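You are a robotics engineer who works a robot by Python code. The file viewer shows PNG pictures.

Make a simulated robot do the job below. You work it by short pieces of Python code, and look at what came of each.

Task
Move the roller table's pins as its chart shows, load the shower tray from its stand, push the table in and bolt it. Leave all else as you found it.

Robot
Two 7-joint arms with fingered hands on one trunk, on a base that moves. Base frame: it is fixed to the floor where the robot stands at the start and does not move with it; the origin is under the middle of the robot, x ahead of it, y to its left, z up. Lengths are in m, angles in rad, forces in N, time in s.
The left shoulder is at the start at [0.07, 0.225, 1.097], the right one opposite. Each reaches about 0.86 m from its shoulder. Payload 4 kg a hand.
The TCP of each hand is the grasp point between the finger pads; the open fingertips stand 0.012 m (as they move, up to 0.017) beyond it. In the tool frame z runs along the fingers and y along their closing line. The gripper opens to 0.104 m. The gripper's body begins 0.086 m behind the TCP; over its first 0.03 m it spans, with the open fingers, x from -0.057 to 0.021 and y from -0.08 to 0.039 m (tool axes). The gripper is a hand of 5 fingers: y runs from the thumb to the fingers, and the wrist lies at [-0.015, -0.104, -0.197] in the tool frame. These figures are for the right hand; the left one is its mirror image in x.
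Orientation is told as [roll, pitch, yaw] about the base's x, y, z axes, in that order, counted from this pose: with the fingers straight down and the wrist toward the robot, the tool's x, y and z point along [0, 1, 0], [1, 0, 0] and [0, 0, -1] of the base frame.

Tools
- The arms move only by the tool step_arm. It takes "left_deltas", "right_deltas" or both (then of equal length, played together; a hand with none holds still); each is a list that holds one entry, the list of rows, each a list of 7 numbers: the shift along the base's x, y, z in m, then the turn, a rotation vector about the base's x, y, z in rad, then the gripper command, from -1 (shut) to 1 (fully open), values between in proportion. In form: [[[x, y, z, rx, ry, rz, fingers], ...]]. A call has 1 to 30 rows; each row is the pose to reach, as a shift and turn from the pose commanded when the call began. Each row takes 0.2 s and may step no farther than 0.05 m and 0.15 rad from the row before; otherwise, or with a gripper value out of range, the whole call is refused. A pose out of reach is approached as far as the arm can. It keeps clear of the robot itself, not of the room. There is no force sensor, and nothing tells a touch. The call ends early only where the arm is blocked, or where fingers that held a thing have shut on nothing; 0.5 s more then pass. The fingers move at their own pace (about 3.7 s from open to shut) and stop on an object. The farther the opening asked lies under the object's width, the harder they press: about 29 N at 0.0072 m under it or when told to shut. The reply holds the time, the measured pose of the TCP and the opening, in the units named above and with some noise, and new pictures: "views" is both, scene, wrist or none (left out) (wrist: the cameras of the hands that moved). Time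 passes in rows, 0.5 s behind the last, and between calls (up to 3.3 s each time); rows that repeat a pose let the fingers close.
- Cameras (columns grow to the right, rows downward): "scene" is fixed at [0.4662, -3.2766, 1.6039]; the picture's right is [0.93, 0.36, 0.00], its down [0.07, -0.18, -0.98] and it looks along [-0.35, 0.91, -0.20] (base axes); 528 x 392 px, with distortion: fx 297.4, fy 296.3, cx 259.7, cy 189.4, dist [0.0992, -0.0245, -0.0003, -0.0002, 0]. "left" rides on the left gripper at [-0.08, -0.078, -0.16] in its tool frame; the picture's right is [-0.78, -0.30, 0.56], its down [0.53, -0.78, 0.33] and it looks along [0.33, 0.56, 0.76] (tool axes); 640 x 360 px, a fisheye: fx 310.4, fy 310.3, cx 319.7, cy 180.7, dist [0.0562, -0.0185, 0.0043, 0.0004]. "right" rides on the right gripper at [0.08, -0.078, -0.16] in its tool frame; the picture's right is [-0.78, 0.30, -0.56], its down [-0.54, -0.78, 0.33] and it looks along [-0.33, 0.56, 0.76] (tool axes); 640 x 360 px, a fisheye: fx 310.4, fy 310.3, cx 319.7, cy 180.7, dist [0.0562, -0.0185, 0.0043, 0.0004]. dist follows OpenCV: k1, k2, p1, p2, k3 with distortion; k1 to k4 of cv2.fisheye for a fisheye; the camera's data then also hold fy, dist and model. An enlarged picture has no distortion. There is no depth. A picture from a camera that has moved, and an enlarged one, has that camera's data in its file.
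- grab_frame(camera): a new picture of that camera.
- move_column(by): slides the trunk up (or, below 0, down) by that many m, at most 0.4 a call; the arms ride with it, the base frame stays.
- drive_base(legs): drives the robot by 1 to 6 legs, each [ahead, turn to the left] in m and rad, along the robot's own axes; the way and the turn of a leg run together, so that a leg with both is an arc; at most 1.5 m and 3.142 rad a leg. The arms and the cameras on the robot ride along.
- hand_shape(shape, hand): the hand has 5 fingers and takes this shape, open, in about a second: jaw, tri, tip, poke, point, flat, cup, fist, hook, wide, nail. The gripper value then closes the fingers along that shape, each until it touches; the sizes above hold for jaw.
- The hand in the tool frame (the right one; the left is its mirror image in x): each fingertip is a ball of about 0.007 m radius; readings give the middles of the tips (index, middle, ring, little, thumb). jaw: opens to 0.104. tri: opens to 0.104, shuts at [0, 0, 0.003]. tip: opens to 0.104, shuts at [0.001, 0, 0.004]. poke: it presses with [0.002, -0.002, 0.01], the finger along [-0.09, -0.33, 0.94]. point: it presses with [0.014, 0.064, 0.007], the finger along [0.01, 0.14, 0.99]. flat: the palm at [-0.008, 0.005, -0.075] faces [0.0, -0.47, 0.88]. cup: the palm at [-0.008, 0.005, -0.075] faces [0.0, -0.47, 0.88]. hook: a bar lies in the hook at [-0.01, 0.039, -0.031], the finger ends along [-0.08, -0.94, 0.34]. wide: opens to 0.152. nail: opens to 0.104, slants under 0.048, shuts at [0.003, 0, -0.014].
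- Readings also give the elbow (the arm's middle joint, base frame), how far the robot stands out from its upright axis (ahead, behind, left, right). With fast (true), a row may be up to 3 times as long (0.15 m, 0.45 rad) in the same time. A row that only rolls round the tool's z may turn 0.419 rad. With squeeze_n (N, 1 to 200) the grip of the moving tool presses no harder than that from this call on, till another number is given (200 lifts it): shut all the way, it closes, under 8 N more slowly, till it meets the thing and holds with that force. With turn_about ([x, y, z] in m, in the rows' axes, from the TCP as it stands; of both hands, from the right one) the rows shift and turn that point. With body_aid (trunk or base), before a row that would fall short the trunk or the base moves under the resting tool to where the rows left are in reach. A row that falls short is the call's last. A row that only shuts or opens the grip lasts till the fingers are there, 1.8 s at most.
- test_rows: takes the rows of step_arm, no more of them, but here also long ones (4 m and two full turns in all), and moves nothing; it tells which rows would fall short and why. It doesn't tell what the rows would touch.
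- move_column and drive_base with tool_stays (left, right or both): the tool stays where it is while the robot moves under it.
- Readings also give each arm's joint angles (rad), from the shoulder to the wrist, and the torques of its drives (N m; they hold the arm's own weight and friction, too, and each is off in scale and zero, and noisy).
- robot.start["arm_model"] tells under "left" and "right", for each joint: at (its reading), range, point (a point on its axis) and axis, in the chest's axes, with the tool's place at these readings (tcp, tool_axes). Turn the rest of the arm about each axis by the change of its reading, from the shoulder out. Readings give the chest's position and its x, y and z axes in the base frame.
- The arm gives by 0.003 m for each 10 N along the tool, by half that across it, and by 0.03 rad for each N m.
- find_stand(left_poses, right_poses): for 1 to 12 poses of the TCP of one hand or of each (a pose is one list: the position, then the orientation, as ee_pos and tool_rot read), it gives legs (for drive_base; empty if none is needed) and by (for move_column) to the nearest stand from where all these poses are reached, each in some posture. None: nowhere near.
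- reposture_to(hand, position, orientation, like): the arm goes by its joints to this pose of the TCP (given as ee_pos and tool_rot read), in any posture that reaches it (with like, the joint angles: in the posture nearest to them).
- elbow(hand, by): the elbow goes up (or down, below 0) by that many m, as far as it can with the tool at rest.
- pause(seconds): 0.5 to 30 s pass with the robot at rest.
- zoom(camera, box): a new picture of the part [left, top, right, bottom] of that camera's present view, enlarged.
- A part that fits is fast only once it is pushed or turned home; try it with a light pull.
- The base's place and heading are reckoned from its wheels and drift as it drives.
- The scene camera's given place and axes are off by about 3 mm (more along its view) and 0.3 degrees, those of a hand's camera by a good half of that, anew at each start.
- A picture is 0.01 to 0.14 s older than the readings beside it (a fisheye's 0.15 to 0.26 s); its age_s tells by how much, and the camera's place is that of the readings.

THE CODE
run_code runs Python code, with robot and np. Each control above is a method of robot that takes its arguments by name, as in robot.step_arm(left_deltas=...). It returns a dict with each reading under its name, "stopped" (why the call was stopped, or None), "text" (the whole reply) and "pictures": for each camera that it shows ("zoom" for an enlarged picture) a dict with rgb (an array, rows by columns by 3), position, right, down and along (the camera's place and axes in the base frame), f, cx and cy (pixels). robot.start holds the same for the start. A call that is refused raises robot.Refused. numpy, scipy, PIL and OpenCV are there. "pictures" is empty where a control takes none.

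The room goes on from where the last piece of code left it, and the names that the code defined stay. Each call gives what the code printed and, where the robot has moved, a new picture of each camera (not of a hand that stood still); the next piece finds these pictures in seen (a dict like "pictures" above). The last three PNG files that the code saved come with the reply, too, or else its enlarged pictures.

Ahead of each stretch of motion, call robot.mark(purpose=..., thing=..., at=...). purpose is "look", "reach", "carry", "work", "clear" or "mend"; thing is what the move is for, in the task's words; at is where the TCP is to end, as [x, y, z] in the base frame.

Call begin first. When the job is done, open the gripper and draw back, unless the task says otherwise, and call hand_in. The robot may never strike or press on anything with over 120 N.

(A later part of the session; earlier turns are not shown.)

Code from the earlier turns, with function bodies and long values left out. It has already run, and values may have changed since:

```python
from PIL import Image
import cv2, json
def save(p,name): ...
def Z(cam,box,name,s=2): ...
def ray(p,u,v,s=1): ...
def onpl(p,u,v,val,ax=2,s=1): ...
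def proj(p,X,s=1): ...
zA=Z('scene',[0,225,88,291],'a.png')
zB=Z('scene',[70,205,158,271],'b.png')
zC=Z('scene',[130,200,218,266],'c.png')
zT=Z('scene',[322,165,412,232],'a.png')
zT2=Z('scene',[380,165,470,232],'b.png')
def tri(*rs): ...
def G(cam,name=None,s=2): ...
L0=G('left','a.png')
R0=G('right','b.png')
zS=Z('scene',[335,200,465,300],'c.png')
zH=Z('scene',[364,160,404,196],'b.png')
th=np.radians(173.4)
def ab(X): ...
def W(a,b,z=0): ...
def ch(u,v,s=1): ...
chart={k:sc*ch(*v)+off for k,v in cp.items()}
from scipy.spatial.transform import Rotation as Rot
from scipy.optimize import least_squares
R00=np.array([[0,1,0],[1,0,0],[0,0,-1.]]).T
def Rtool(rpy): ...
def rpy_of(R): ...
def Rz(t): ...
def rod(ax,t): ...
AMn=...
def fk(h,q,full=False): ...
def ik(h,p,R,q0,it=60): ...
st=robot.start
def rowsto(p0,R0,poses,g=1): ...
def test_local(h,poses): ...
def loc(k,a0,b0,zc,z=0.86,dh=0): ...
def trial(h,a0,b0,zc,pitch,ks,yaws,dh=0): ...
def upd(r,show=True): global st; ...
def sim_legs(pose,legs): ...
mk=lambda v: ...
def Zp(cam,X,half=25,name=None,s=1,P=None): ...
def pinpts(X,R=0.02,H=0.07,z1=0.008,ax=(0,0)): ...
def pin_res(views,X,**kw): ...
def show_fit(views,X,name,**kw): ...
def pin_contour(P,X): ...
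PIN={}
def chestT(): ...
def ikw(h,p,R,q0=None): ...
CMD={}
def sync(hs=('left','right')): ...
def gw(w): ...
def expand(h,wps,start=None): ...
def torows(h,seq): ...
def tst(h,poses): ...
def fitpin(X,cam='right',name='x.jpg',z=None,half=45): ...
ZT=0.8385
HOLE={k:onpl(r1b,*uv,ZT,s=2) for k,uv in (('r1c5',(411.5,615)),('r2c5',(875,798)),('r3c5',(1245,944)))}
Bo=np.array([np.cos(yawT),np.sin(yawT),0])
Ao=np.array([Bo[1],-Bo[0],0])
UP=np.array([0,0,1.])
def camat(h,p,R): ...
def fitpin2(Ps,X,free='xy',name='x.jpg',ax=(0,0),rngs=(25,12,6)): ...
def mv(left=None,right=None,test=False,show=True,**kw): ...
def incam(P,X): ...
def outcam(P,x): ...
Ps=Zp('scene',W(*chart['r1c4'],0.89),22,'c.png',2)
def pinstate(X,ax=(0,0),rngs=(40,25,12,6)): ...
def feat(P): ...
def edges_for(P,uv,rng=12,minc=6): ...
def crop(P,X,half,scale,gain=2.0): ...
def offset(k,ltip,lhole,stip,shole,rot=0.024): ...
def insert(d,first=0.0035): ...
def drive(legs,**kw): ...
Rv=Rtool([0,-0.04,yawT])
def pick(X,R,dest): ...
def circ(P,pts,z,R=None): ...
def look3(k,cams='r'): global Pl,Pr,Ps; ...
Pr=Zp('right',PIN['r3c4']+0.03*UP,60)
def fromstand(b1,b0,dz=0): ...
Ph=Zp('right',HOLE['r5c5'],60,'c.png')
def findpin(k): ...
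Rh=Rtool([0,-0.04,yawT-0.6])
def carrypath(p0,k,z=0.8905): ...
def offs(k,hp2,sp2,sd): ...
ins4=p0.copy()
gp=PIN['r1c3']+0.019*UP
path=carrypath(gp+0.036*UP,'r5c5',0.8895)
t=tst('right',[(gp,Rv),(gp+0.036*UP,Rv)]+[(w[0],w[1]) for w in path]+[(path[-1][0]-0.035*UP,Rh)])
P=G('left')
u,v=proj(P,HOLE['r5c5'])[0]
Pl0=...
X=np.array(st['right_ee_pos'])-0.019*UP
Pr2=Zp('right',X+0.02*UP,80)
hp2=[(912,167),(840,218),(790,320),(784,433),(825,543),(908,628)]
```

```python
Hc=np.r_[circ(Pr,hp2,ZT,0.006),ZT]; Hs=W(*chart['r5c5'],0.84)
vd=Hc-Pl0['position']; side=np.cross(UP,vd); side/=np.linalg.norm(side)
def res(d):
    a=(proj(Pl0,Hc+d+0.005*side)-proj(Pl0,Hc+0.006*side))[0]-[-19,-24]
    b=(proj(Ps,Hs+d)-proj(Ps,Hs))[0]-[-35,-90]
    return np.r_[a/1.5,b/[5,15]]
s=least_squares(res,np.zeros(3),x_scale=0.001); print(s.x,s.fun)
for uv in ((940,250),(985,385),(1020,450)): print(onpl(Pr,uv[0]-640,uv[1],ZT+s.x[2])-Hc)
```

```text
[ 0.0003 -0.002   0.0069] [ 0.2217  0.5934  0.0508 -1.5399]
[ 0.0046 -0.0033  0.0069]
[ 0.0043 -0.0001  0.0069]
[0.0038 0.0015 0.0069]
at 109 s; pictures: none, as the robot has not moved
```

```python
HOLE['r5c5']=Hc.copy()
p0,Rc,g0=CMD['right']
mv(right=[(p0+[0.0003,0.0014,-0.0025],Rc,None,2)]); look3('r5c5')
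Pl0=Z('left',[588,0,604,8],'x.jpg',1); Pl=crop(Pl0,Hc+0.003*UP+0.005*side,40,8); Image.fromarray(Pl['rgb']).save('c.png')
```

```text
110.2 right [-1.3184, -1.4343, 0.8866] err [ 0.4 -0.8 -0.4] rerr [ 0.002 -0.001 -0.003] w 0.0299 q [1.063, 2.295, -2.009, 1.943, 0.222, -0.134, 1.583] el [-1.1494, -1.1703, 1.3203] tau [-4.57, 8.03, 4.47, -1.51, 0.03, 0.22, 0.14]
at 110 s; pictures: scene, a.png, c.png
```

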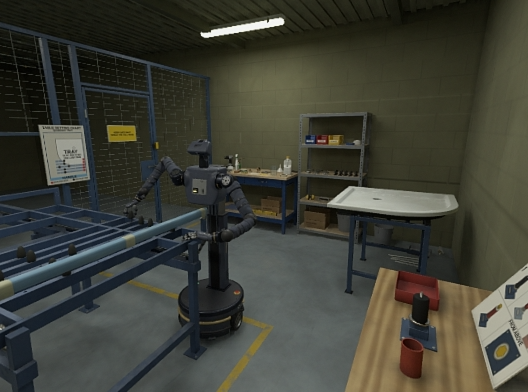

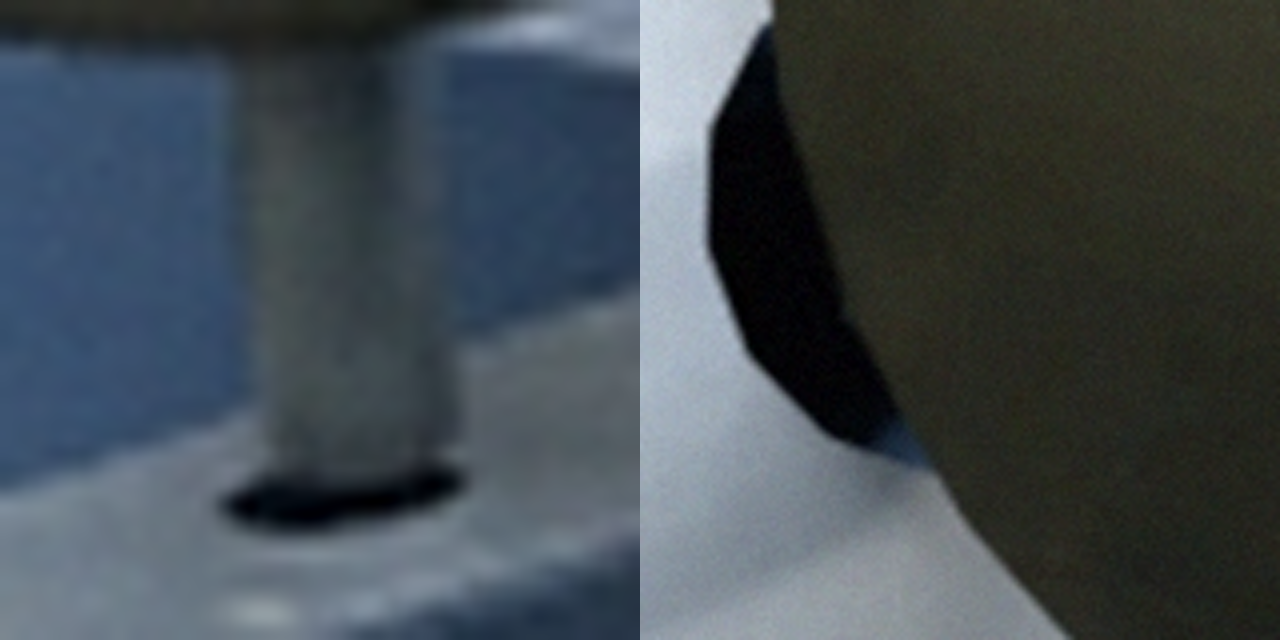

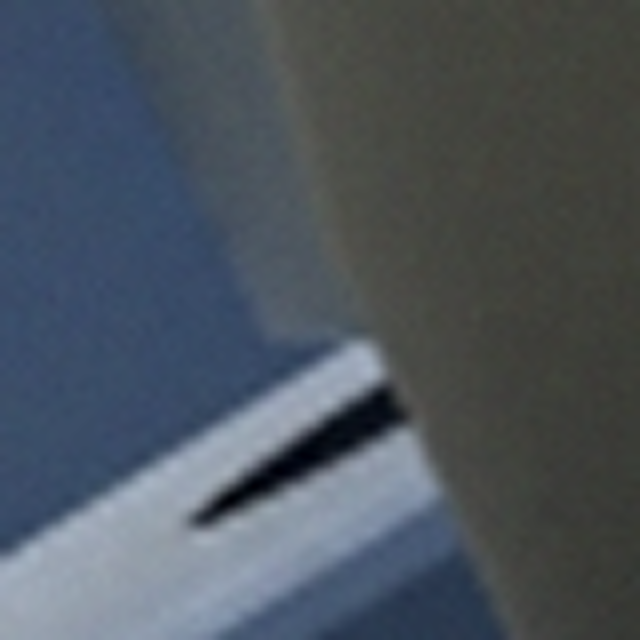

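```python
def res(d):
    a=(proj(Pl,Hc+d+0.005*side)-proj(Pl,Hc+0.006*side))[0]-[83,-185]
    b=(proj(Ps,Hs+d)-proj(Ps,Hs))[0]-[17,-55]
    return np.r_[a/12,b/[5,15]]
s=least_squares(res,np.zeros(3),x_scale=0.001); print(s.x,s.fun)
hp2=[(765,27),(712,130),(707,245),(748,352),(830,437),(925,468)]
Hc2=np.r_[circ(Pr,hp2,ZT,0.006),ZT]
for uv in ((815,200),(847,315),(890,395)): print(onpl(Pr,uv[0]-640,uv[1],ZT+s.x[2])-Hc2)
X=np.array(st['right_ee_pos'])-0.018*UP
Pr2=Zp('right',X+0.02*UP,80); v,e=fitpin2([Pr2],X,'xyab',name='b.png'); print(v,v[:3]+Rot.from_rotvec([v[3],v[4],0]).apply([0,0,-0.026])-Hc2)
```

```text
[0.0003 0.0013 0.0033] [ 0.0933  0.2501  0.0208 -0.6515]
[ 0.0047 -0.0007  0.0033]
[0.0046 0.002  0.0033]
[0.004  0.004  0.0033]
[-1.3178 -1.4355  0.8686  0.0253  0.0046] [-0.0002  0.0006  0.0041]
at 110 s; pictures: b.png
```

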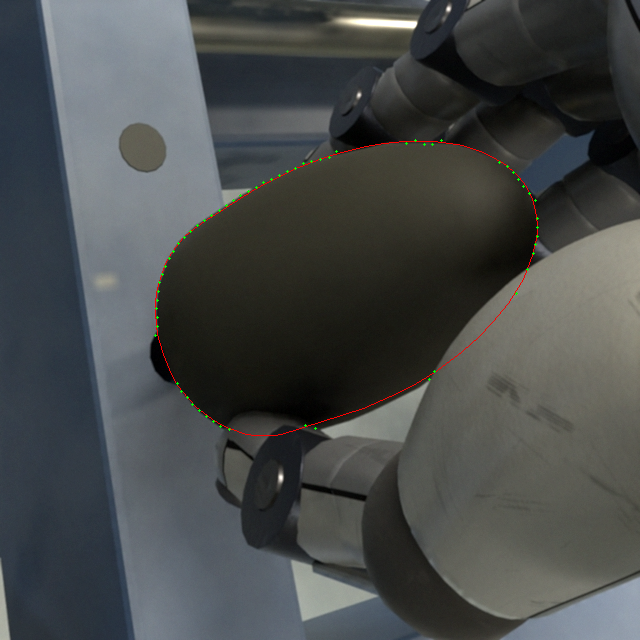

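```python
ok=insert(np.array([0.0,0.0011,0.0036]),0.0045); print(ok)
if not ok: look3('r5c5')
else: Z('scene',[100,195,180,255],'a.png')
```

```text
111.2 right [-1.3186, -1.436, 0.8796] err [ 0.2 -1.4 -1.1] rerr [ 0.002 -0.001 -0.002] w 0.0298 q [1.089, 2.285, -2.03, 1.932, 0.215, -0.141, 1.58] el [-1.1484, -1.1722, 1.3095] tau [-5.02, 8.56, 4.79, -1.26, 0.04, 0.24, 0.17]
112.6 right [-1.3179, -1.434, 0.8564] err [0.9 0.6 0.7] rerr [ 0.002 -0.001 -0.003] w 0.0297 q [1.203, 2.26, -2.128, 1.894, 0.178, -0.161, 1.564] el [-1.1545, -1.1647, 1.2856] tau [-5.36, 7.07, 4.33, -0.45, 0.02, 0.43, 0.14]
True
at 113 s; pictures: scene, right, a.png
```

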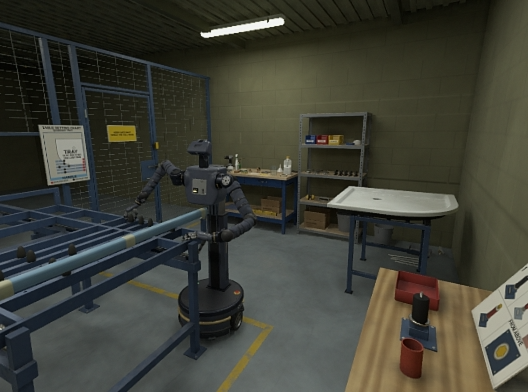

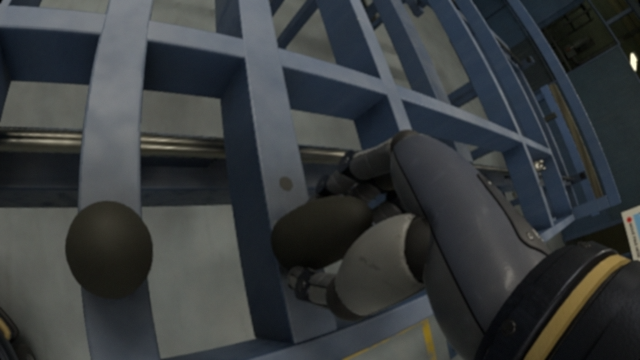

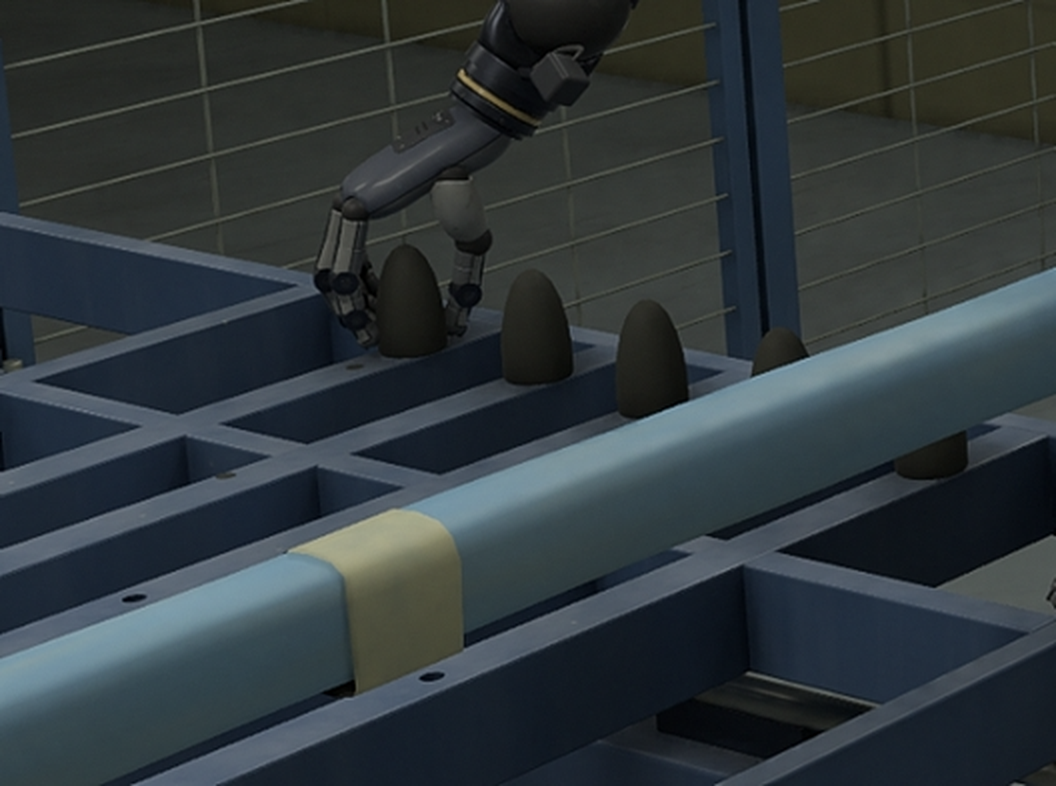

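```python
def Rside(h,t,hd=0,skew=0):
    s=1 if h=='left' else -1
    return Rz(hd+s*skew)@Rtool([0,np.pi/2-t,s*np.pi/2])
rng_=np.random.default_rng(0)
for h in ('left','right'):
    s=1 if h=='left' else -1
    print(h,Rside(h,0.26).T.round(2).tolist())
    for lat,x in ((0.44,0.535),(0.54,0.50),(0.47,0.505),(0.57,0.47)):
        sols=[]
        for i in range(25):
            rg=AMn[h]['rg']; q,e,P=ik(h,np.array([x,s*lat,-0.23]),Rside(h,0.26),np.r_[1.0,1.2,-1.0,1.0,rng_.uniform(rg[4:,0],rg[4:,1])])
            if e<1e-3 and q[5]<0: sols.append((q,P))
        for q,P in sols[:2]: print(lat,q.round(2),P[3].round(2),P[5].round(2))
```

```text
left [[-1.0, 0.0, 0.0], [-0.0, 0.26, -0.97], [-0.0, -0.97, -0.26]]
0.44 [ 1.08  1.08 -0.97  0.9   1.95 -1.71  1.37] [ 0.22  0.51 -0.07] [ 0.52  0.6  -0.08]
0.44 [ 1.15  1.1  -1.1   0.9   2.02 -1.68  1.35] [ 0.22  0.51 -0.06] [ 0.52  0.6  -0.08]
0.54 [ 1.31  0.99 -1.22  0.31  1.93 -1.89  0.93] [ 0.26  0.49 -0.04] [ 0.48  0.7  -0.08]
0.54 [ 1.55  0.96 -2.37  0.31  2.84 -1.79  0.82] [ 0.27  0.49 -0.02] [ 0.48  0.7  -0.08]
0.47 [ 0.96  1.14 -0.81  0.92  1.9  -1.77  1.32] [ 0.2   0.52 -0.07] [ 0.49  0.63 -0.08]
0.47 [ 1.1   1.18 -1.07  0.92  2.04 -1.71  1.29] [ 0.2   0.52 -0.06] [ 0.49  0.63 -0.08]
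right [[1.0, 0.0, -0.0], [-0.0, -0.26, -0.97], [-0.0, 0.97, -0.26]]
0.44 [ 1.86  1.01 -2.53  0.9   2.81 -1.42  1.07] [ 0.25 -0.5   0.04] [ 0.52 -0.6  -0.08]
0.44 [ 1.75  1.07 -2.25  0.9   2.62 -1.46  1.15] [ 0.24 -0.51  0.02] [ 0.52 -0.6  -0.08]
0.54 [ 1.21  0.95 -0.69  0.31  1.49 -1.96  0.95] [ 0.26 -0.49 -0.06] [ 0.48 -0.7  -0.08]
0.54 [ 1.24  0.97 -0.9   0.31  1.66 -1.94  0.95] [ 0.26 -0.49 -0.05] [ 0.48 -0.7  -0.08]
0.47 [ 1.51  1.2  -1.79  0.92  2.35 -1.57  1.2 ] [ 0.21 -0.53 -0.01] [ 0.49 -0.63 -0.08]
0.47 [ 0.93  1.13 -0.74  0.92  1.86 -1.79  1.33] [ 0.2  -0.52 -0.08] [ 0.49 -0.63 -0.08]
code11:30: RuntimeWarning: divide by zero encountered in scalar divide
  dq*=min(1,0.3/np.abs(dq).max()); q=np.clip(q+dq,rg[:,0]+0.02,rg[:,1]-0.02)
at 113 s; pictures: none, as the robot has not moved
```

```python
def RB(x,y,z):
    b=st['robot x, y, heading']; return np.array([b[0],b[1],0])+Rz(b[2])@np.array([x,y,z])
def HD(): return st['robot x, y, heading'][2]
def toRB(X):
    b=st['robot x, y, heading']; return Rz(-b[2])@(np.array(X)-[b[0],b[1],0])
p0,Rc,g0=CMD['right']; ins5=p0.copy()
robot.mark(purpose='clear',thing="roller table's pin",at=list(map(float,RB(0.5,-0.42,1.12))))
pr=[(p0+0.001*UP,Rc,gw(0.07),1),(p0+0.09*UP+0.005*Bo,Rc,None,3),(RB(0.3,-0.6,1.04),Rtool([0,0,HD()-0.55]),1.0,4),(RB(0.5,-0.42,1.12),Rtool([0,0,HD()-0.1]),1.0,7)]
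pl=[(None,None,None,4),(RB(0.55,0.36,0.82),Rtool([0,-0.7,HD()-0.45]),1.0,11)]
print(tst('right',[(w[0],w[1]) for w in pr]),tst('left',[pl[1][:2]]))
mv(right=pr,left=pl)
```

```text
every row is in reach every row is in reach
117.8 left [-0.3128, -1.8464, 0.8187] err [-1.6 -0.3 -1.3] rerr [ 0.001 -0.004  0.002] w 0.1039 q [-0.082, 0.672, 0.007, 1.466, 2.075, -0.517, -1.499] el [-0.2377, -1.3653, 0.9662] tau [7.91, 14.27, 3.94, 5.5, 0.7, 0.08, -0.13]
117.8 right [-1.0889, -1.785, 1.1186] err [ 1.6 -0.  -1.4] rerr [-0.    -0.002 -0.001] w 0.0988 q [0.757, 1.3, -0.325, 1.96, 1.19, -1.517, 0.546] el [-1.2081, -1.4331, 1.1722] tau [8.41, 10.06, 5.61, 0.26, -0.21, 0.94, 0.18]
at 118 s; pictures: scene, right, left
```

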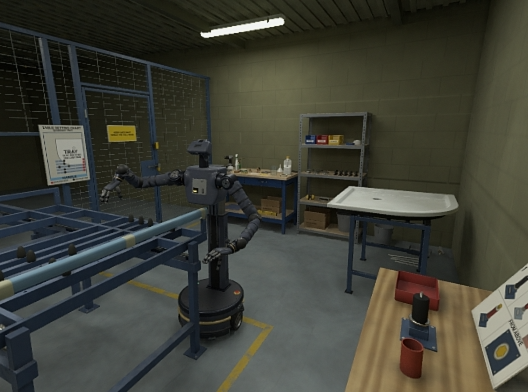

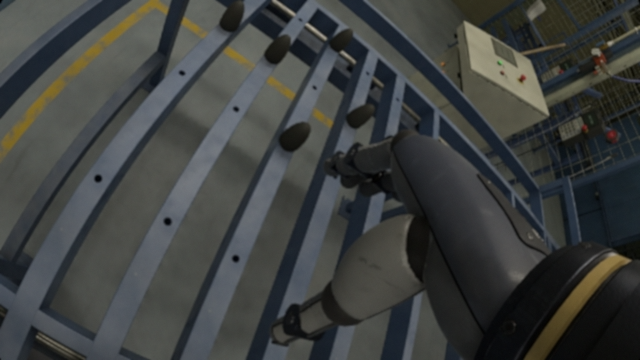

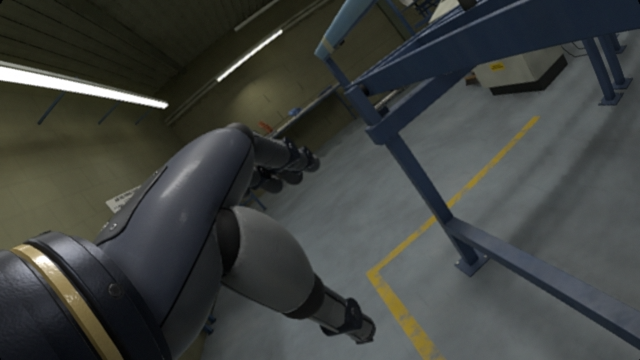

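```python
zb1=Z('left',[575,20,625,70],'a.png')
R4=G('right')
TL={k:(v-chart['r5c5'])*0.982 for k,v in chart.items()}
for i in range(1,6):
    TL[f'r{i}c5']=np.array([(i-5)*0.1138,0.015 if i<4 else 0]); TL[f'r{i}c4']=np.array([(i-5)*0.1138,0.363]); TL[f'r{i}c3']=np.array([(i-5)*0.1138,0.593])
def T2(pose,p,z=0): return np.array([pose[0],pose[1],z])+Rz(pose[2])@np.array([p[0],p[1],0])
def inv2(p): t=-Rz(-p[2])@np.array([p[0],p[1],0]); return np.array([t[0],t[1],-p[2]])
def mul2(p,q): t=T2(p,q); return np.array([t[0],t[1],(p[2]+q[2]+np.pi)%(2*np.pi)-np.pi])
obs=[(zB,(716,201),'r5c5'),(zB,(833,226),'r4c5'),(zB,(934,257),'r3c5'),(zC,(503,365),'r1c5'),(zA,(712,312),'r4c3'),(zB,(461,428),'r3c4'),(zB,(735,499),'r1c4'),(zB,(347,661),'r1c3'),(zA,(835,355),'r3c3')]
s0=robot.start
tipsR=np.array(s0['right_fingertips'])@R00.T+s0['right_ee_pos']; tipsL=np.array(s0['left_fingertips'])@R00.T+s0['left_ee_pos']
def fixcam(P,v):
    Q=dict(P); Rr=Rot.from_rotvec(v[:3])
    for k in ('right','down','along'): Q[k]=Rr.apply(np.array(P[k]))
    Q['position']=np.array(P['position'])+v[3:6]; return Q
def res(v):
    r=[(proj(fixcam(P,v),T2(v[6:9],TL[k],ZT),2)[0]-uv)/2 for P,uv,k in obs]
    r+=[(proj(fixcam(zH,v),X,2)[0]-uv)/3 for X,uv in ((tipsR[4],(383,696)),(tipsL[0],(657,445)))]
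    return np.r_[np.concatenate(r),v[:3]/0.005,v[3:6]/0.004]
s=least_squares(res,np.r_[np.zeros(6),-1.40,-1.41,th]); print(s.x,s.fun.round(1)); SC=s.x[:6]; TBw=s.x[6:9]
FX=lambda P:fixcam(P,SC)
print(tri(ray(L0,212,64),ray(FX(zT2),853,351,2)),tri(ray(L0,480,285),ray(FX(zT),651,399,2)))
od={'r2c3':PIN['r2c3'],'r1c3':PIN['r1c3'],'r4c5':ins4+[0.001,0,0],'r5c5':ins5+[0.001,0,0]}
s=least_squares(lambda v:np.concatenate([(T2(v,TL[k])-X)[:2] for k,X in od.items()]),[-1.3,-1.43,3.05]); TBo=s.x; print(TBo,s.fun)
WO=mul2(TBw,inv2(TBo)); print('robot in world',mul2(WO,st['robot x, y, heading']))
```

```text
[-0.0035 -0.0028  0.0006 -0.0012  0.0009 -0.0007 -1.376  -1.4382  3.0232] [ 0.1  0.3 -0.9 -0.1 -0.1  0.3  0.3  0.7 -1.5 -0.7  0.6  0.4 -0.4  1.1 -0.3  0.1  2.  -1.4 -0.6 -0.5  0.6  0.  -0.7 -0.6  0.1 -0.3  0.2 -0.2]
(array([1.2264, 0.4041, 0.8938]), [0.0, 0.0]) (array([0.5012, 0.1175, 0.8479]), [0.0009, 0.0009])
[-1.3177 -1.4347  3.0421] [-0.0006  0.001   0.0003 -0.0001  0.0001 -0.0008  0.0001 -0.0001]
robot in world [-0.7191 -1.307  -1.6039]
at 118 s; pictures: a.png
```

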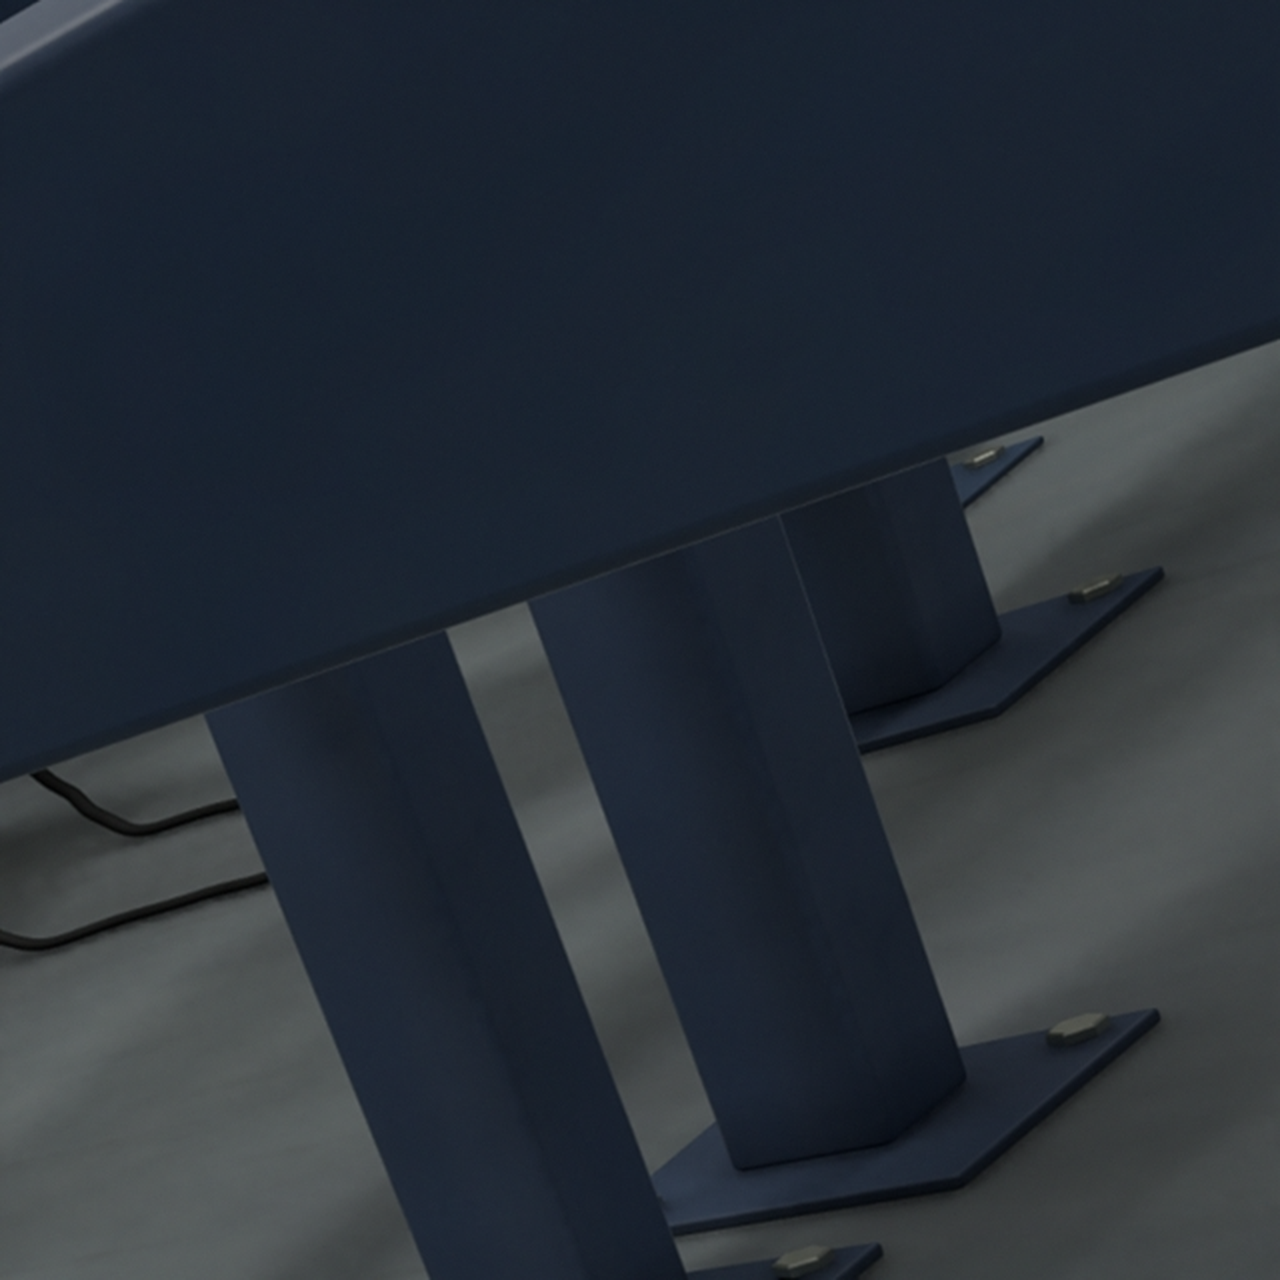

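```python
zt1=FX(Z('scene',[322,172,392,224],'a.png'))
ZR=0.894
def outline(La,Lb,r,n=24):
    t=np.linspace(0,np.pi/2,n)
    return np.vstack([[0,0],[La,0],np.stack([La-r+r*np.cos(t),-(Lb-r)-r*np.sin(t)],1),[0,-Lb],[0,0]])
def sdist(p,La,Lb,r):
    u,v=p[0],-p[1]
    if u>La-r and v>Lb-r: return np.hypot(u-La+r,v-Lb+r)-r
    return max(-u,-v,u-La,v-Lb)
pts=[(onpl(L0,*uv,ZR,s=2),1) for uv in [(425,128),(420,250),(432,610),(443,718),(572,2)]]+[(onpl(R0,*uv,ZR,s=2),1) for uv in [(720,2),(800,130),(850,268),(858,610),(831,718)]]
pts+=[(onpl(FX(zT),*uv,ZR,s=2),w) for uv,w in [((262,307),0.7),((465,262),0.3),((1056,310),0.3),((500,503),0.2)]]+[(onpl(FX(zT2),900,465,ZR,s=2),1)]
cn=onpl(FX(zT),79,457,ZR,s=2); print(cn)
def res(v):
    iv=inv2(v[:3])
    return np.r_[[w*sdist(T2(iv,p),*v[3:]) for p,w in pts],(T2(v[:3],[0,-v[4]])-cn)[:2]*[1,0.3],(T2(v[:3],[v[3],0])[:2]-[1.2264,0.4041])]
s=least_squares(res,[0.18,0.53,-0.12,1.06,1.0,0.55]); print(s.x,s.fun.round(4)); TRw=s.x[:3]; La,Lb,Rr_=s.x[3:]
m=cv2.moments((outline(La,Lb,Rr_,200)*1000).astype(np.float32)); COM=np.array([m['m10'],m['m01']])/m['m00']/1000; print(COM,T2(TRw,COM),'drain',T2(inv2(TRw),[0.5012,0.1175]))
for nm,uv in dict(leg1=(143,720),leg2=(257,467),leg3=(680,546),shelf=(205,346),corner=(918,374),wall=(965,600)).items(): X=onpl(FX(zS),*uv,0,s=2); print(nm,X,T2(inv2(TRw),X))
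```

```text
[ 0.0678 -0.4763  0.894 ]
[ 0.1849  0.5277 -0.1177  1.0512  1.0006  0.5458] [-0.0017 -0.001   0.0013  0.0029  0.0029  0.0005  0.0009 -0.0011 -0.001   0.0004  0.0008 -0.0055  0.002  -0.0007 -0.001  -0.0004  0.0031  0.0024  0.0002]
[ 0.4995 -0.4758] [ 0.625  -0.0035  0.    ] drain [ 0.3623 -0.3702  0.    ]
leg1 [ 0.2997 -0.4051  0.    ] [ 0.2236 -0.9129  0.    ]
leg2 [0.3976 0.4366 0.    ] [ 0.2219 -0.0655  0.    ]
leg3 [0.9902 0.3784 0.    ] [ 0.8172 -0.0537  0.    ]
shelf [0.2858 0.9341 0.    ] [0.0525 0.4155 0.    ]
corner [ 1.4495  1.2525 -0.    ] [1.1707 0.8683 0.    ]
wall [1.344 0.341 0.   ] [ 1.173  -0.0493  0.    ]
at 118 s; pictures: a.png
```

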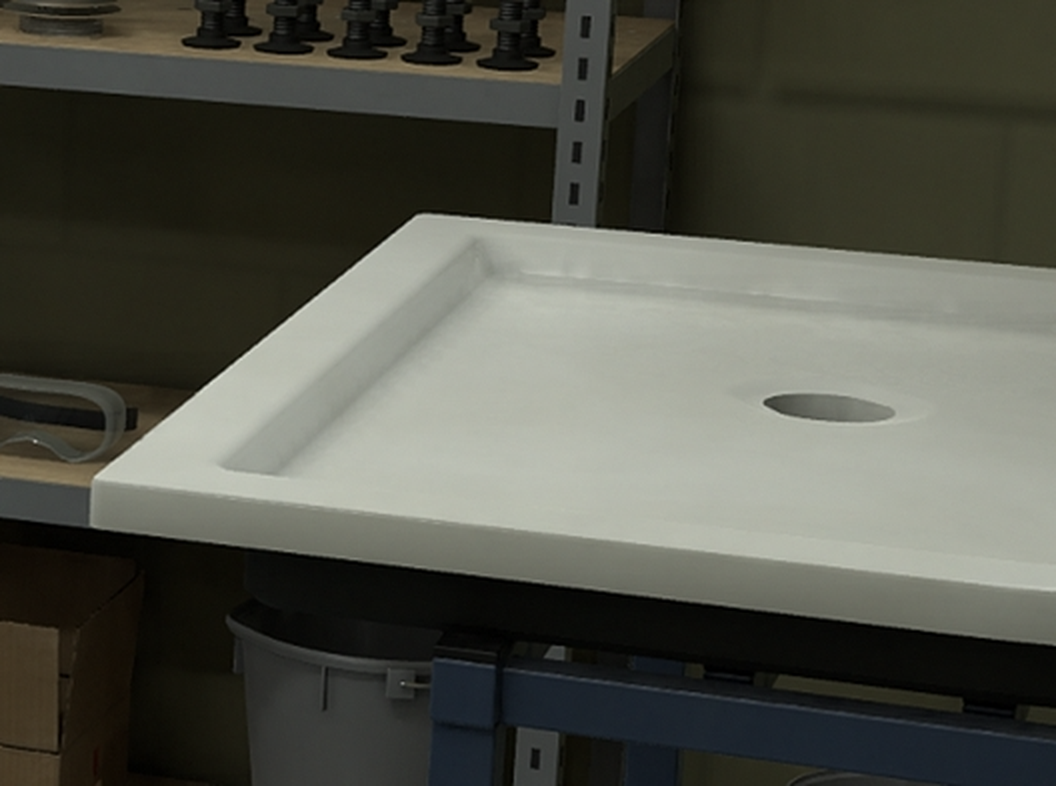

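```python
def PW(): return mul2(WO,st['robot x, y, heading'])
pw=PW(); ps=mul2(inv2(TRw),pw); print(ps)
dback=(-0.5-ps[1])/np.sin(ps[2]); print(dback)
robot.mark(purpose='reach',thing='shower tray',at=list(map(float,T2(inv2(WO),T2(TRw,[0.52,-0.05]),0.88))))
drive([[dback,0],[0,-ps[2]]])
upd(robot.move_column(by=-0.105)); sync()
print(mul2(inv2(TRw),PW()))
```

```text
[-0.6824 -1.9281 -1.4862]
-1.4332441076395706
stopped None t 128.6 base [-0.6428, 0.1284, -0.134] chest [-0.6461, 0.1287, 1.2255]
left [-0.0523, 0.414, 0.8198] [0.001, -0.7, -0.587] w 0.1039 q [-0.082, 0.672, 0.009, 1.466, 2.072, -0.517, -1.497] el [-0.5202, 0.5473, 0.9669] tau [7.8, 14.11, 4.12, 5.22, 0.53, 0.2, -0.06]
right [-0.205, -0.3518, 1.1178] [0.002, 0.0, -0.234] w 0.0988 q [0.754, 1.304, -0.323, 1.958, 1.192, -1.511, 0.545] el [-0.5715, -0.4276, 1.1674] tau [7.72, 10.77, 5.86, 0.08, -0.19, 0.98, 0.15]
stopped None t 130.5 base [-0.6427, 0.1284, -0.136] chest [-0.6454, 0.1276, 1.1206]
left [-0.0526, 0.4127, 0.7146] [0.001, -0.7, -0.587] w 0.1039 q [-0.084, 0.674, 0.01, 1.47, 2.073, -0.517, -1.496] el [-0.5217, 0.5448, 0.8614] tau [8.01, 13.81, 4.0, 5.52, 0.68, 0.11, -0.06]
right [-0.2051, -0.3519, 1.0142] [0.002, 0.0, -0.236] w 0.0988 q [0.757, 1.299, -0.323, 1.957, 1.19, -1.518, 0.545] el [-0.5718, -0.4267, 1.0684] tau [7.83, 10.75, 5.59, 0.44, -0.3, 0.98, 0.19]
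[-0.8018 -0.5135 -0.0372]
at 130 s; pictures: scene, right, left
```

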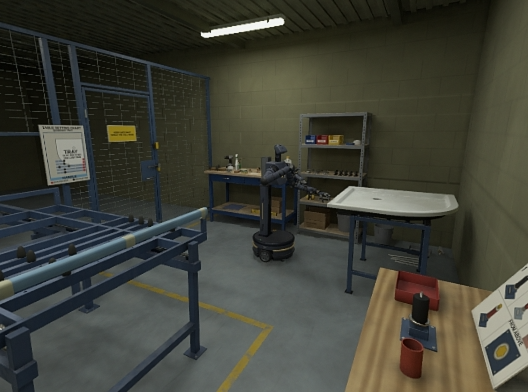

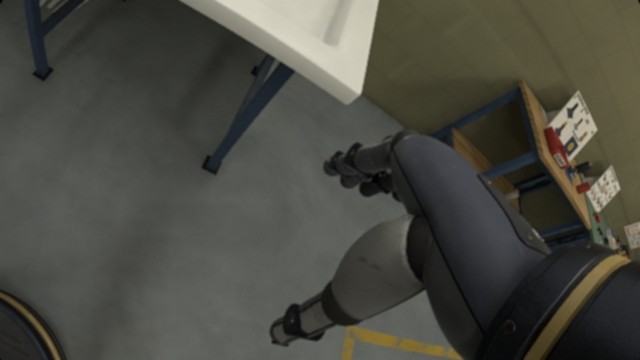

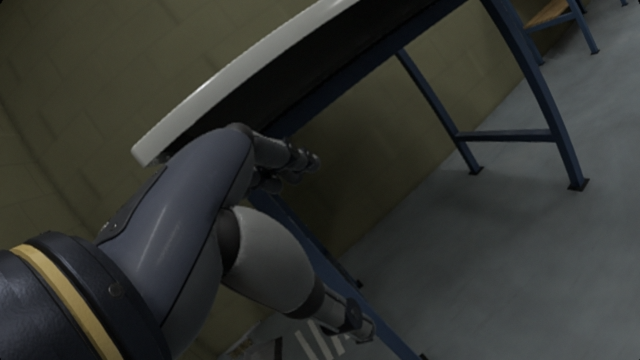

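```python
def gam(P,name,g=0.5,s=1):
    im=(255*(np.asarray(P['rgb'])/255.)**g).astype(np.uint8); Image.fromarray(cv2.resize(im,None,fx=s,fy=s,interpolation=cv2.INTER_CUBIC)).save(name)
u1=Z('left',[120,110,200,180],'x.jpg'); gam(u1,'a.png',0.5,2)
u2=Z('left',[400,0,480,20],'x.jpg'); gam(u2,'b.png',0.5,2)
u3=Z('right',[290,0,400,110],'c.png',1)
```

```text
at 130 s; pictures: a.png, b.png, c.png
```

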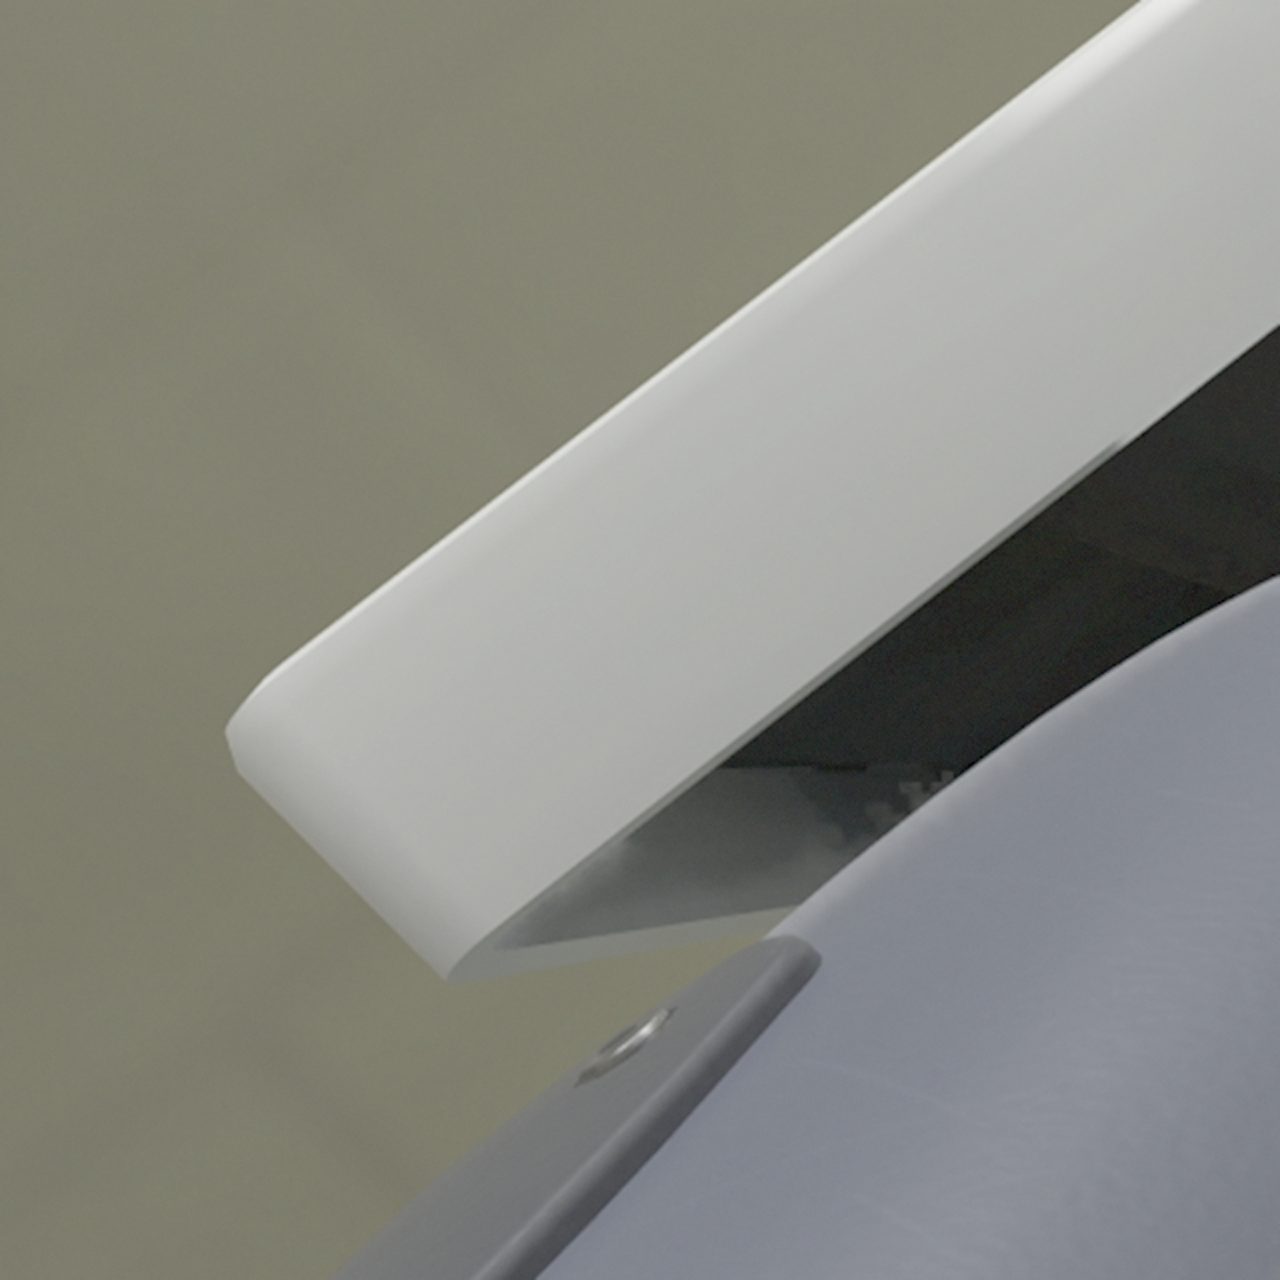

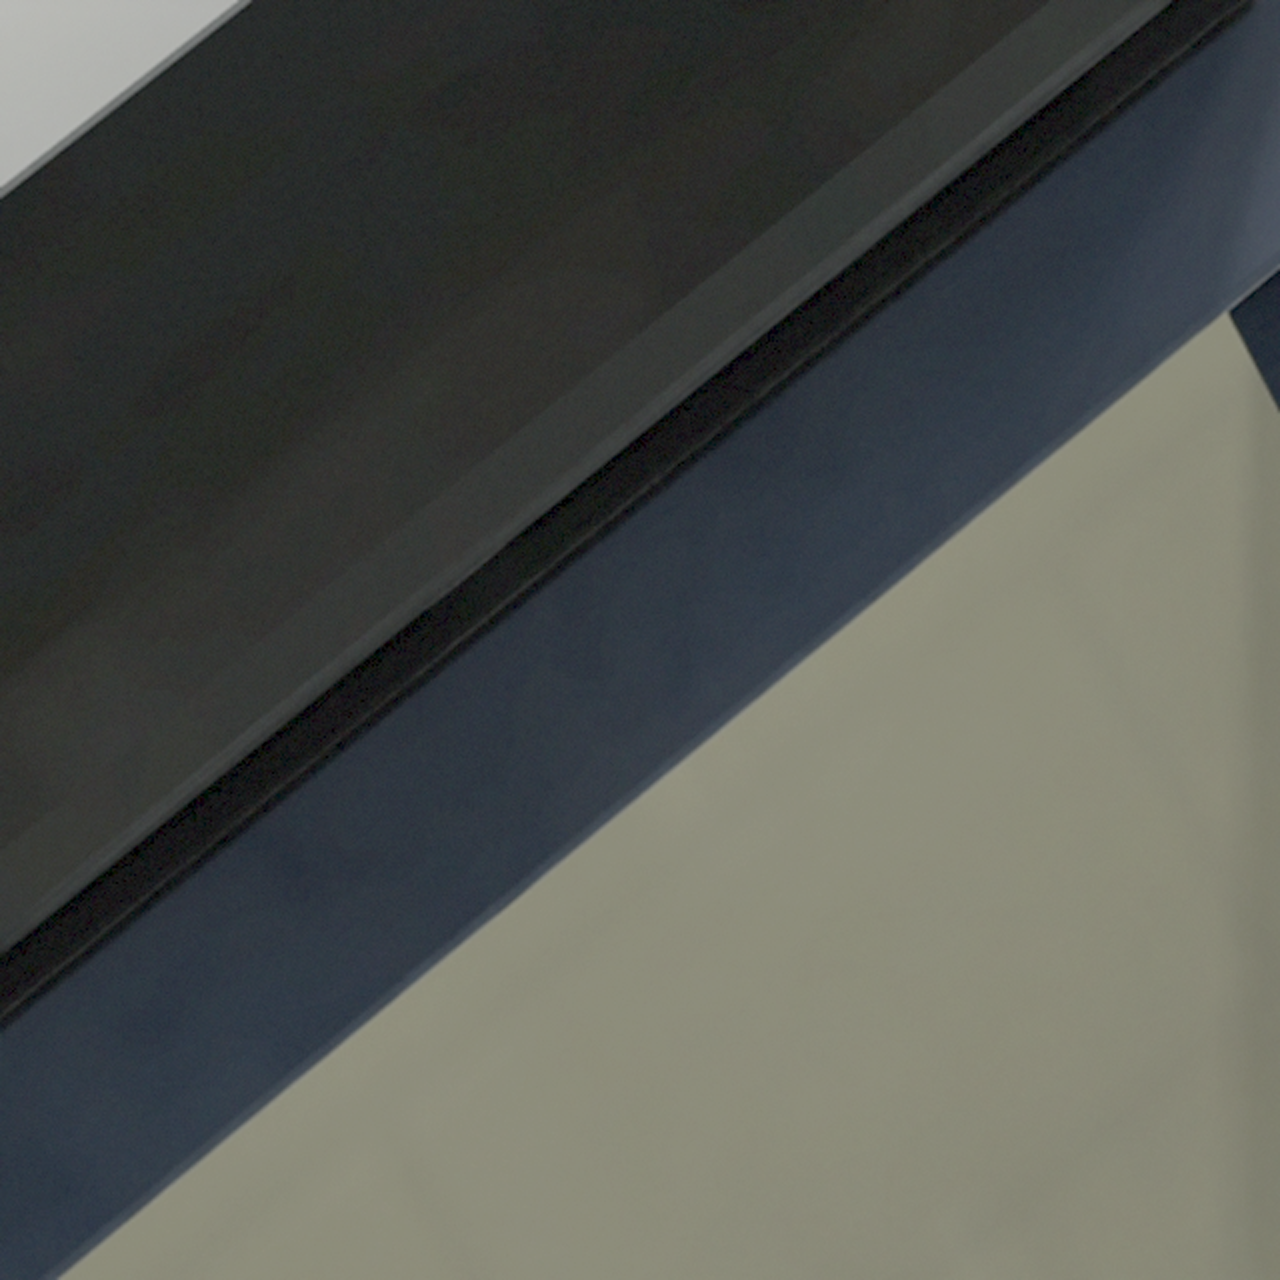

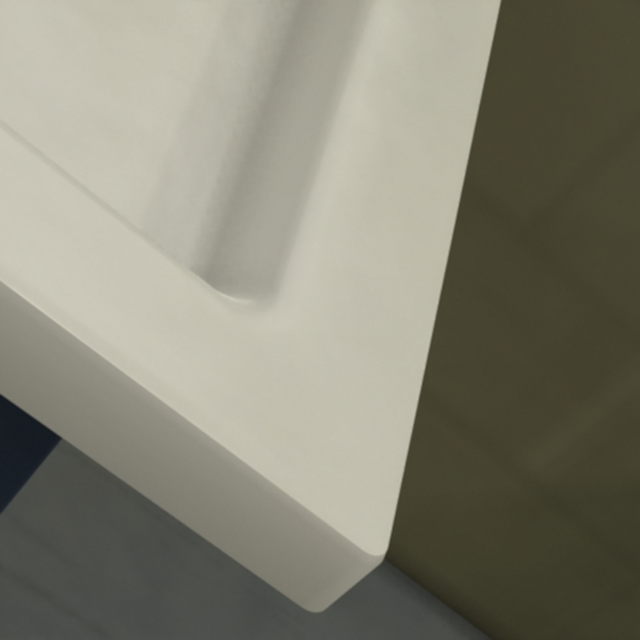

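```python
def linedist(P,uv,s,A,Bp):
    o,d=ray(P,*uv,s); e=(Bp-A)/np.linalg.norm(Bp-A); n=np.cross(d,e); return (A-o)@n/np.linalg.norm(n)
def ptres(P,uv,s,X):
    o,d=ray(P,*uv,s); return np.cross(X-o,d)
def res(v):
    p=v[:3]; zt,zb=v[3:5]; Q=lambda u,w,z:T2(p,[u,w],z)
    r=[ptres(u1,(222,728),2,Q(0,0,zt)),ptres(u1,(447,980),2,Q(0,0,zb)),ptres(u3,(381,560),1,Q(0,-Lb,zt)),ptres(u3,(316,615),1,Q(0,-Lb,zb))]
    r.append([linedist(u1,(1140,0),2,Q(0,0,zt),Q(0,-1,zt)),linedist(u1,(1280,320),2,Q(0,0,zb),Q(0,-1,zb)),linedist(u2,(0,188),2,Q(0,0,zb),Q(0,-1,zb)),linedist(u3,(502,0),1,Q(0,-Lb,zt),Q(0.4,-Lb,zt)),linedist(u3,(0,395),1,Q(0,0,zb),Q(0,-1,zb))])
    return np.concatenate(r)*1000
TRo=mul2(inv2(WO),TRw)
s=least_squares(res,np.r_[TRo,0.894,0.865]); print(TRo,s.x,s.fun.round(1)); TRo=s.x[:3]
WO=mul2(TRw,inv2(TRo)); print('robot in S',mul2(inv2(TRw),PW()))
def onS(P,uv,s,ax,val,T=None):
    T=TRo if T is None else T
    o,d=ray(P,*uv,s); iv=inv2(T); o=T2(iv,o,o[2]); d=Rz(iv[2])@d; return o+(val-o[ax])/d[ax]*d
print('pad top',onS(u2,(585,475),2,0,0.205),'base edge',[onS(u2,(700,295),2,0,u) for u in (0.08,0.1,0.12)])
print('flat corner',onS(u3,(265,312),1,2,s.x[3]),onS(u3,(0,120),1,2,s.x[3]),onS(u3,(375,0),1,2,s.x[3]))
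print('hollow top',onS(u1,(800,767),2,1,-0.003))
```

```text
[ 0.2058  0.5603 -0.0988] [ 0.2154  0.5159 -0.1361  0.8951  0.8622] [ 0.8 -0.3 -3.1  0.4 -0.8 -1.4  1.   0.1  1.2  1.   0.1  1.1  1.2  0.8  0.2  2.  -1.8]
robot in S [-0.7976 -0.5004  0.0001]
pad top [ 0.205  -0.7242  0.7995] base edge [array([ 0.08  , -0.6397,  0.8063]), array([ 0.1   , -0.6592,  0.8071]), array([ 0.12  , -0.6787,  0.8078])]
flat corner [ 0.065  -0.9365  0.8951] [ 0.0567 -0.8393  0.8951] [ 0.279  -0.9408  0.8951]
hollow top [ 0.178  -0.003   0.8871]
at 130 s; pictures: none, as the robot has not moved
```

```python
TS=0.15
def jpath(h,p,R,qseed,n=None,g=None):
    q0=np.array(st[h+'_joint angles']); q1,e,_=ikw(h,p,R,qseed); c,Rc=chestT()
    print(h,'q',q0,'->',q1.round(2),round(e,4))
    F=lambda q:(lambda x,Rr:(c+Rc@x,Rot.from_matrix(Rc@Rr).as_matrix()))(*fk(h,q))
    (pa,Ra),(pb,Rb)=F(q0),F(q1); n=n or 20; out=[]
    for i in range(1,n+1):
        t=i/n; pp,RR=F(q0+(q1-q0)*t); pp=pp+(CMD[h][0]-pa)*(1-t)+(np.array(p)-pb)*t
        out.append((pp,RR if i<n else R,g,1))
    return out
qs=np.array([1.15,1.1,-1.2,0.6,2.05,-1.75,1.1])
P_={h:jpath(h,RB(0.46,s_*0.52,0.879),Rside(h,TS,HD()),qs,24,1.0) for h,s_ in (('left',1),('right',-1))}
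for h in P_: print([toRB(w[0]).round(2).tolist() for w in P_[h][::4]])
r=mv(**P_,test=True)
if 'short' not in r['text']: mv(**P_)
```

```text
left q [-0.084  0.674  0.01   1.47   2.073 -0.517 -1.496] -> [ 1.09  1.19 -1.16  0.67  2.16 -1.82  1.06] 0.0
right q [ 0.757  1.299 -0.323  1.957  1.19  -1.518  0.545] -> [ 1.08  1.2  -1.16  0.7   2.17 -1.81  1.06] 0.0001
[[0.55, 0.35, 0.71], [0.55, 0.31, 0.72], [0.53, 0.32, 0.74], [0.52, 0.35, 0.76], [0.5, 0.41, 0.8], [0.48, 0.47, 0.84]]
[[0.5, -0.42, 1.0], [0.49, -0.43, 0.96], [0.48, -0.44, 0.92], [0.47, -0.46, 0.9], [0.47, -0.47, 0.89], [0.46, -0.5, 0.88]]
27 rows: every row is in reach
137.0 left [-0.1164, 0.5834, 0.8796] err [0.  2.2 0.6] rerr [-0.002  0.002 -0.001] w 0.1039 q [0.951, 1.138, -0.815, 0.651, 1.95, -1.895, 1.08] el [-0.3768, 0.6167, 1.0435] tau [11.49, 14.87, 3.45, 2.34, 0.7, -0.2, -0.06]
137.0 right [-0.258, -0.449, 0.8786] err [-0.6  0.2 -0.4] rerr [ 0.002 -0.001 -0.004] w 0.0988 q [0.789, 1.087, -0.428, 0.696, 1.724, -1.967, 1.126] el [-0.5205, -0.4059, 1.0189] tau [9.05, 13.26, 3.39, 2.78, 0.78, -0.06, 0.17]
at 137 s; pictures: scene, right, left
```

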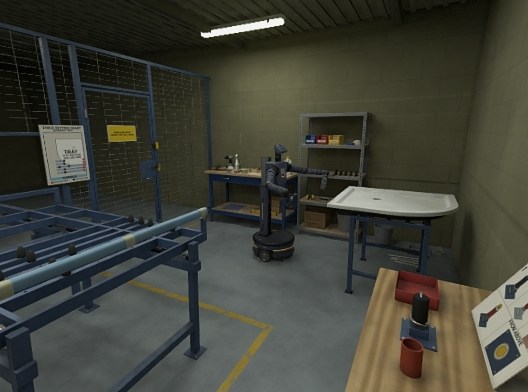

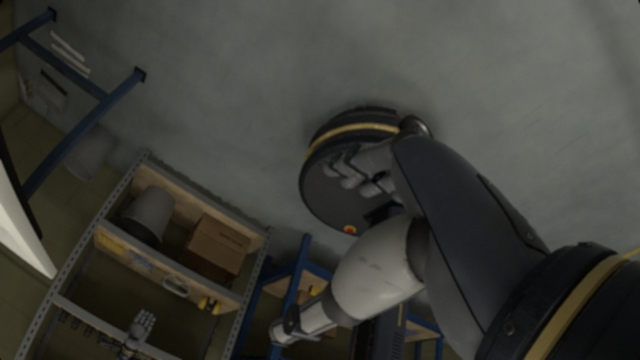

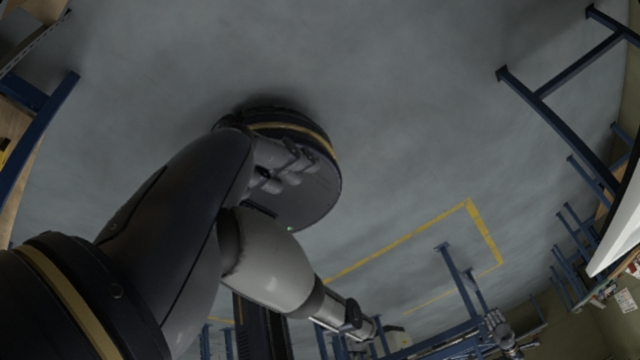

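```python
drive([[0.80,0]])
Z('scene',[300,140,420,230],'c.png')
L2=G('left','a.png'); R2=G('right','b.png')
```

```text
stopped None t 141.4 base [0.1508, 0.0208, -0.138] chest [0.1478, 0.0214, 1.1208]
left [0.6805, 0.4719, 0.8786] [0.007, 1.424, 1.433] w 0.1039 q [0.949, 1.138, -0.815, 0.653, 1.95, -1.894, 1.08] el [0.4218, 0.5054, 1.0475] tau [11.28, 14.2, 3.7, 2.88, 0.87, -0.03, -0.02]
right [0.5326, -0.558, 0.8786] [0.012, 1.422, -1.7] w 0.0988 q [0.787, 1.089, -0.426, 0.696, 1.724, -1.969, 1.124] el [0.2731, -0.5154, 1.0209] tau [9.19, 13.32, 3.46, 2.96, 0.81, 0.09, 0.18]
at 141 s; pictures: scene, right, left, c.png, a.png, b.png
```

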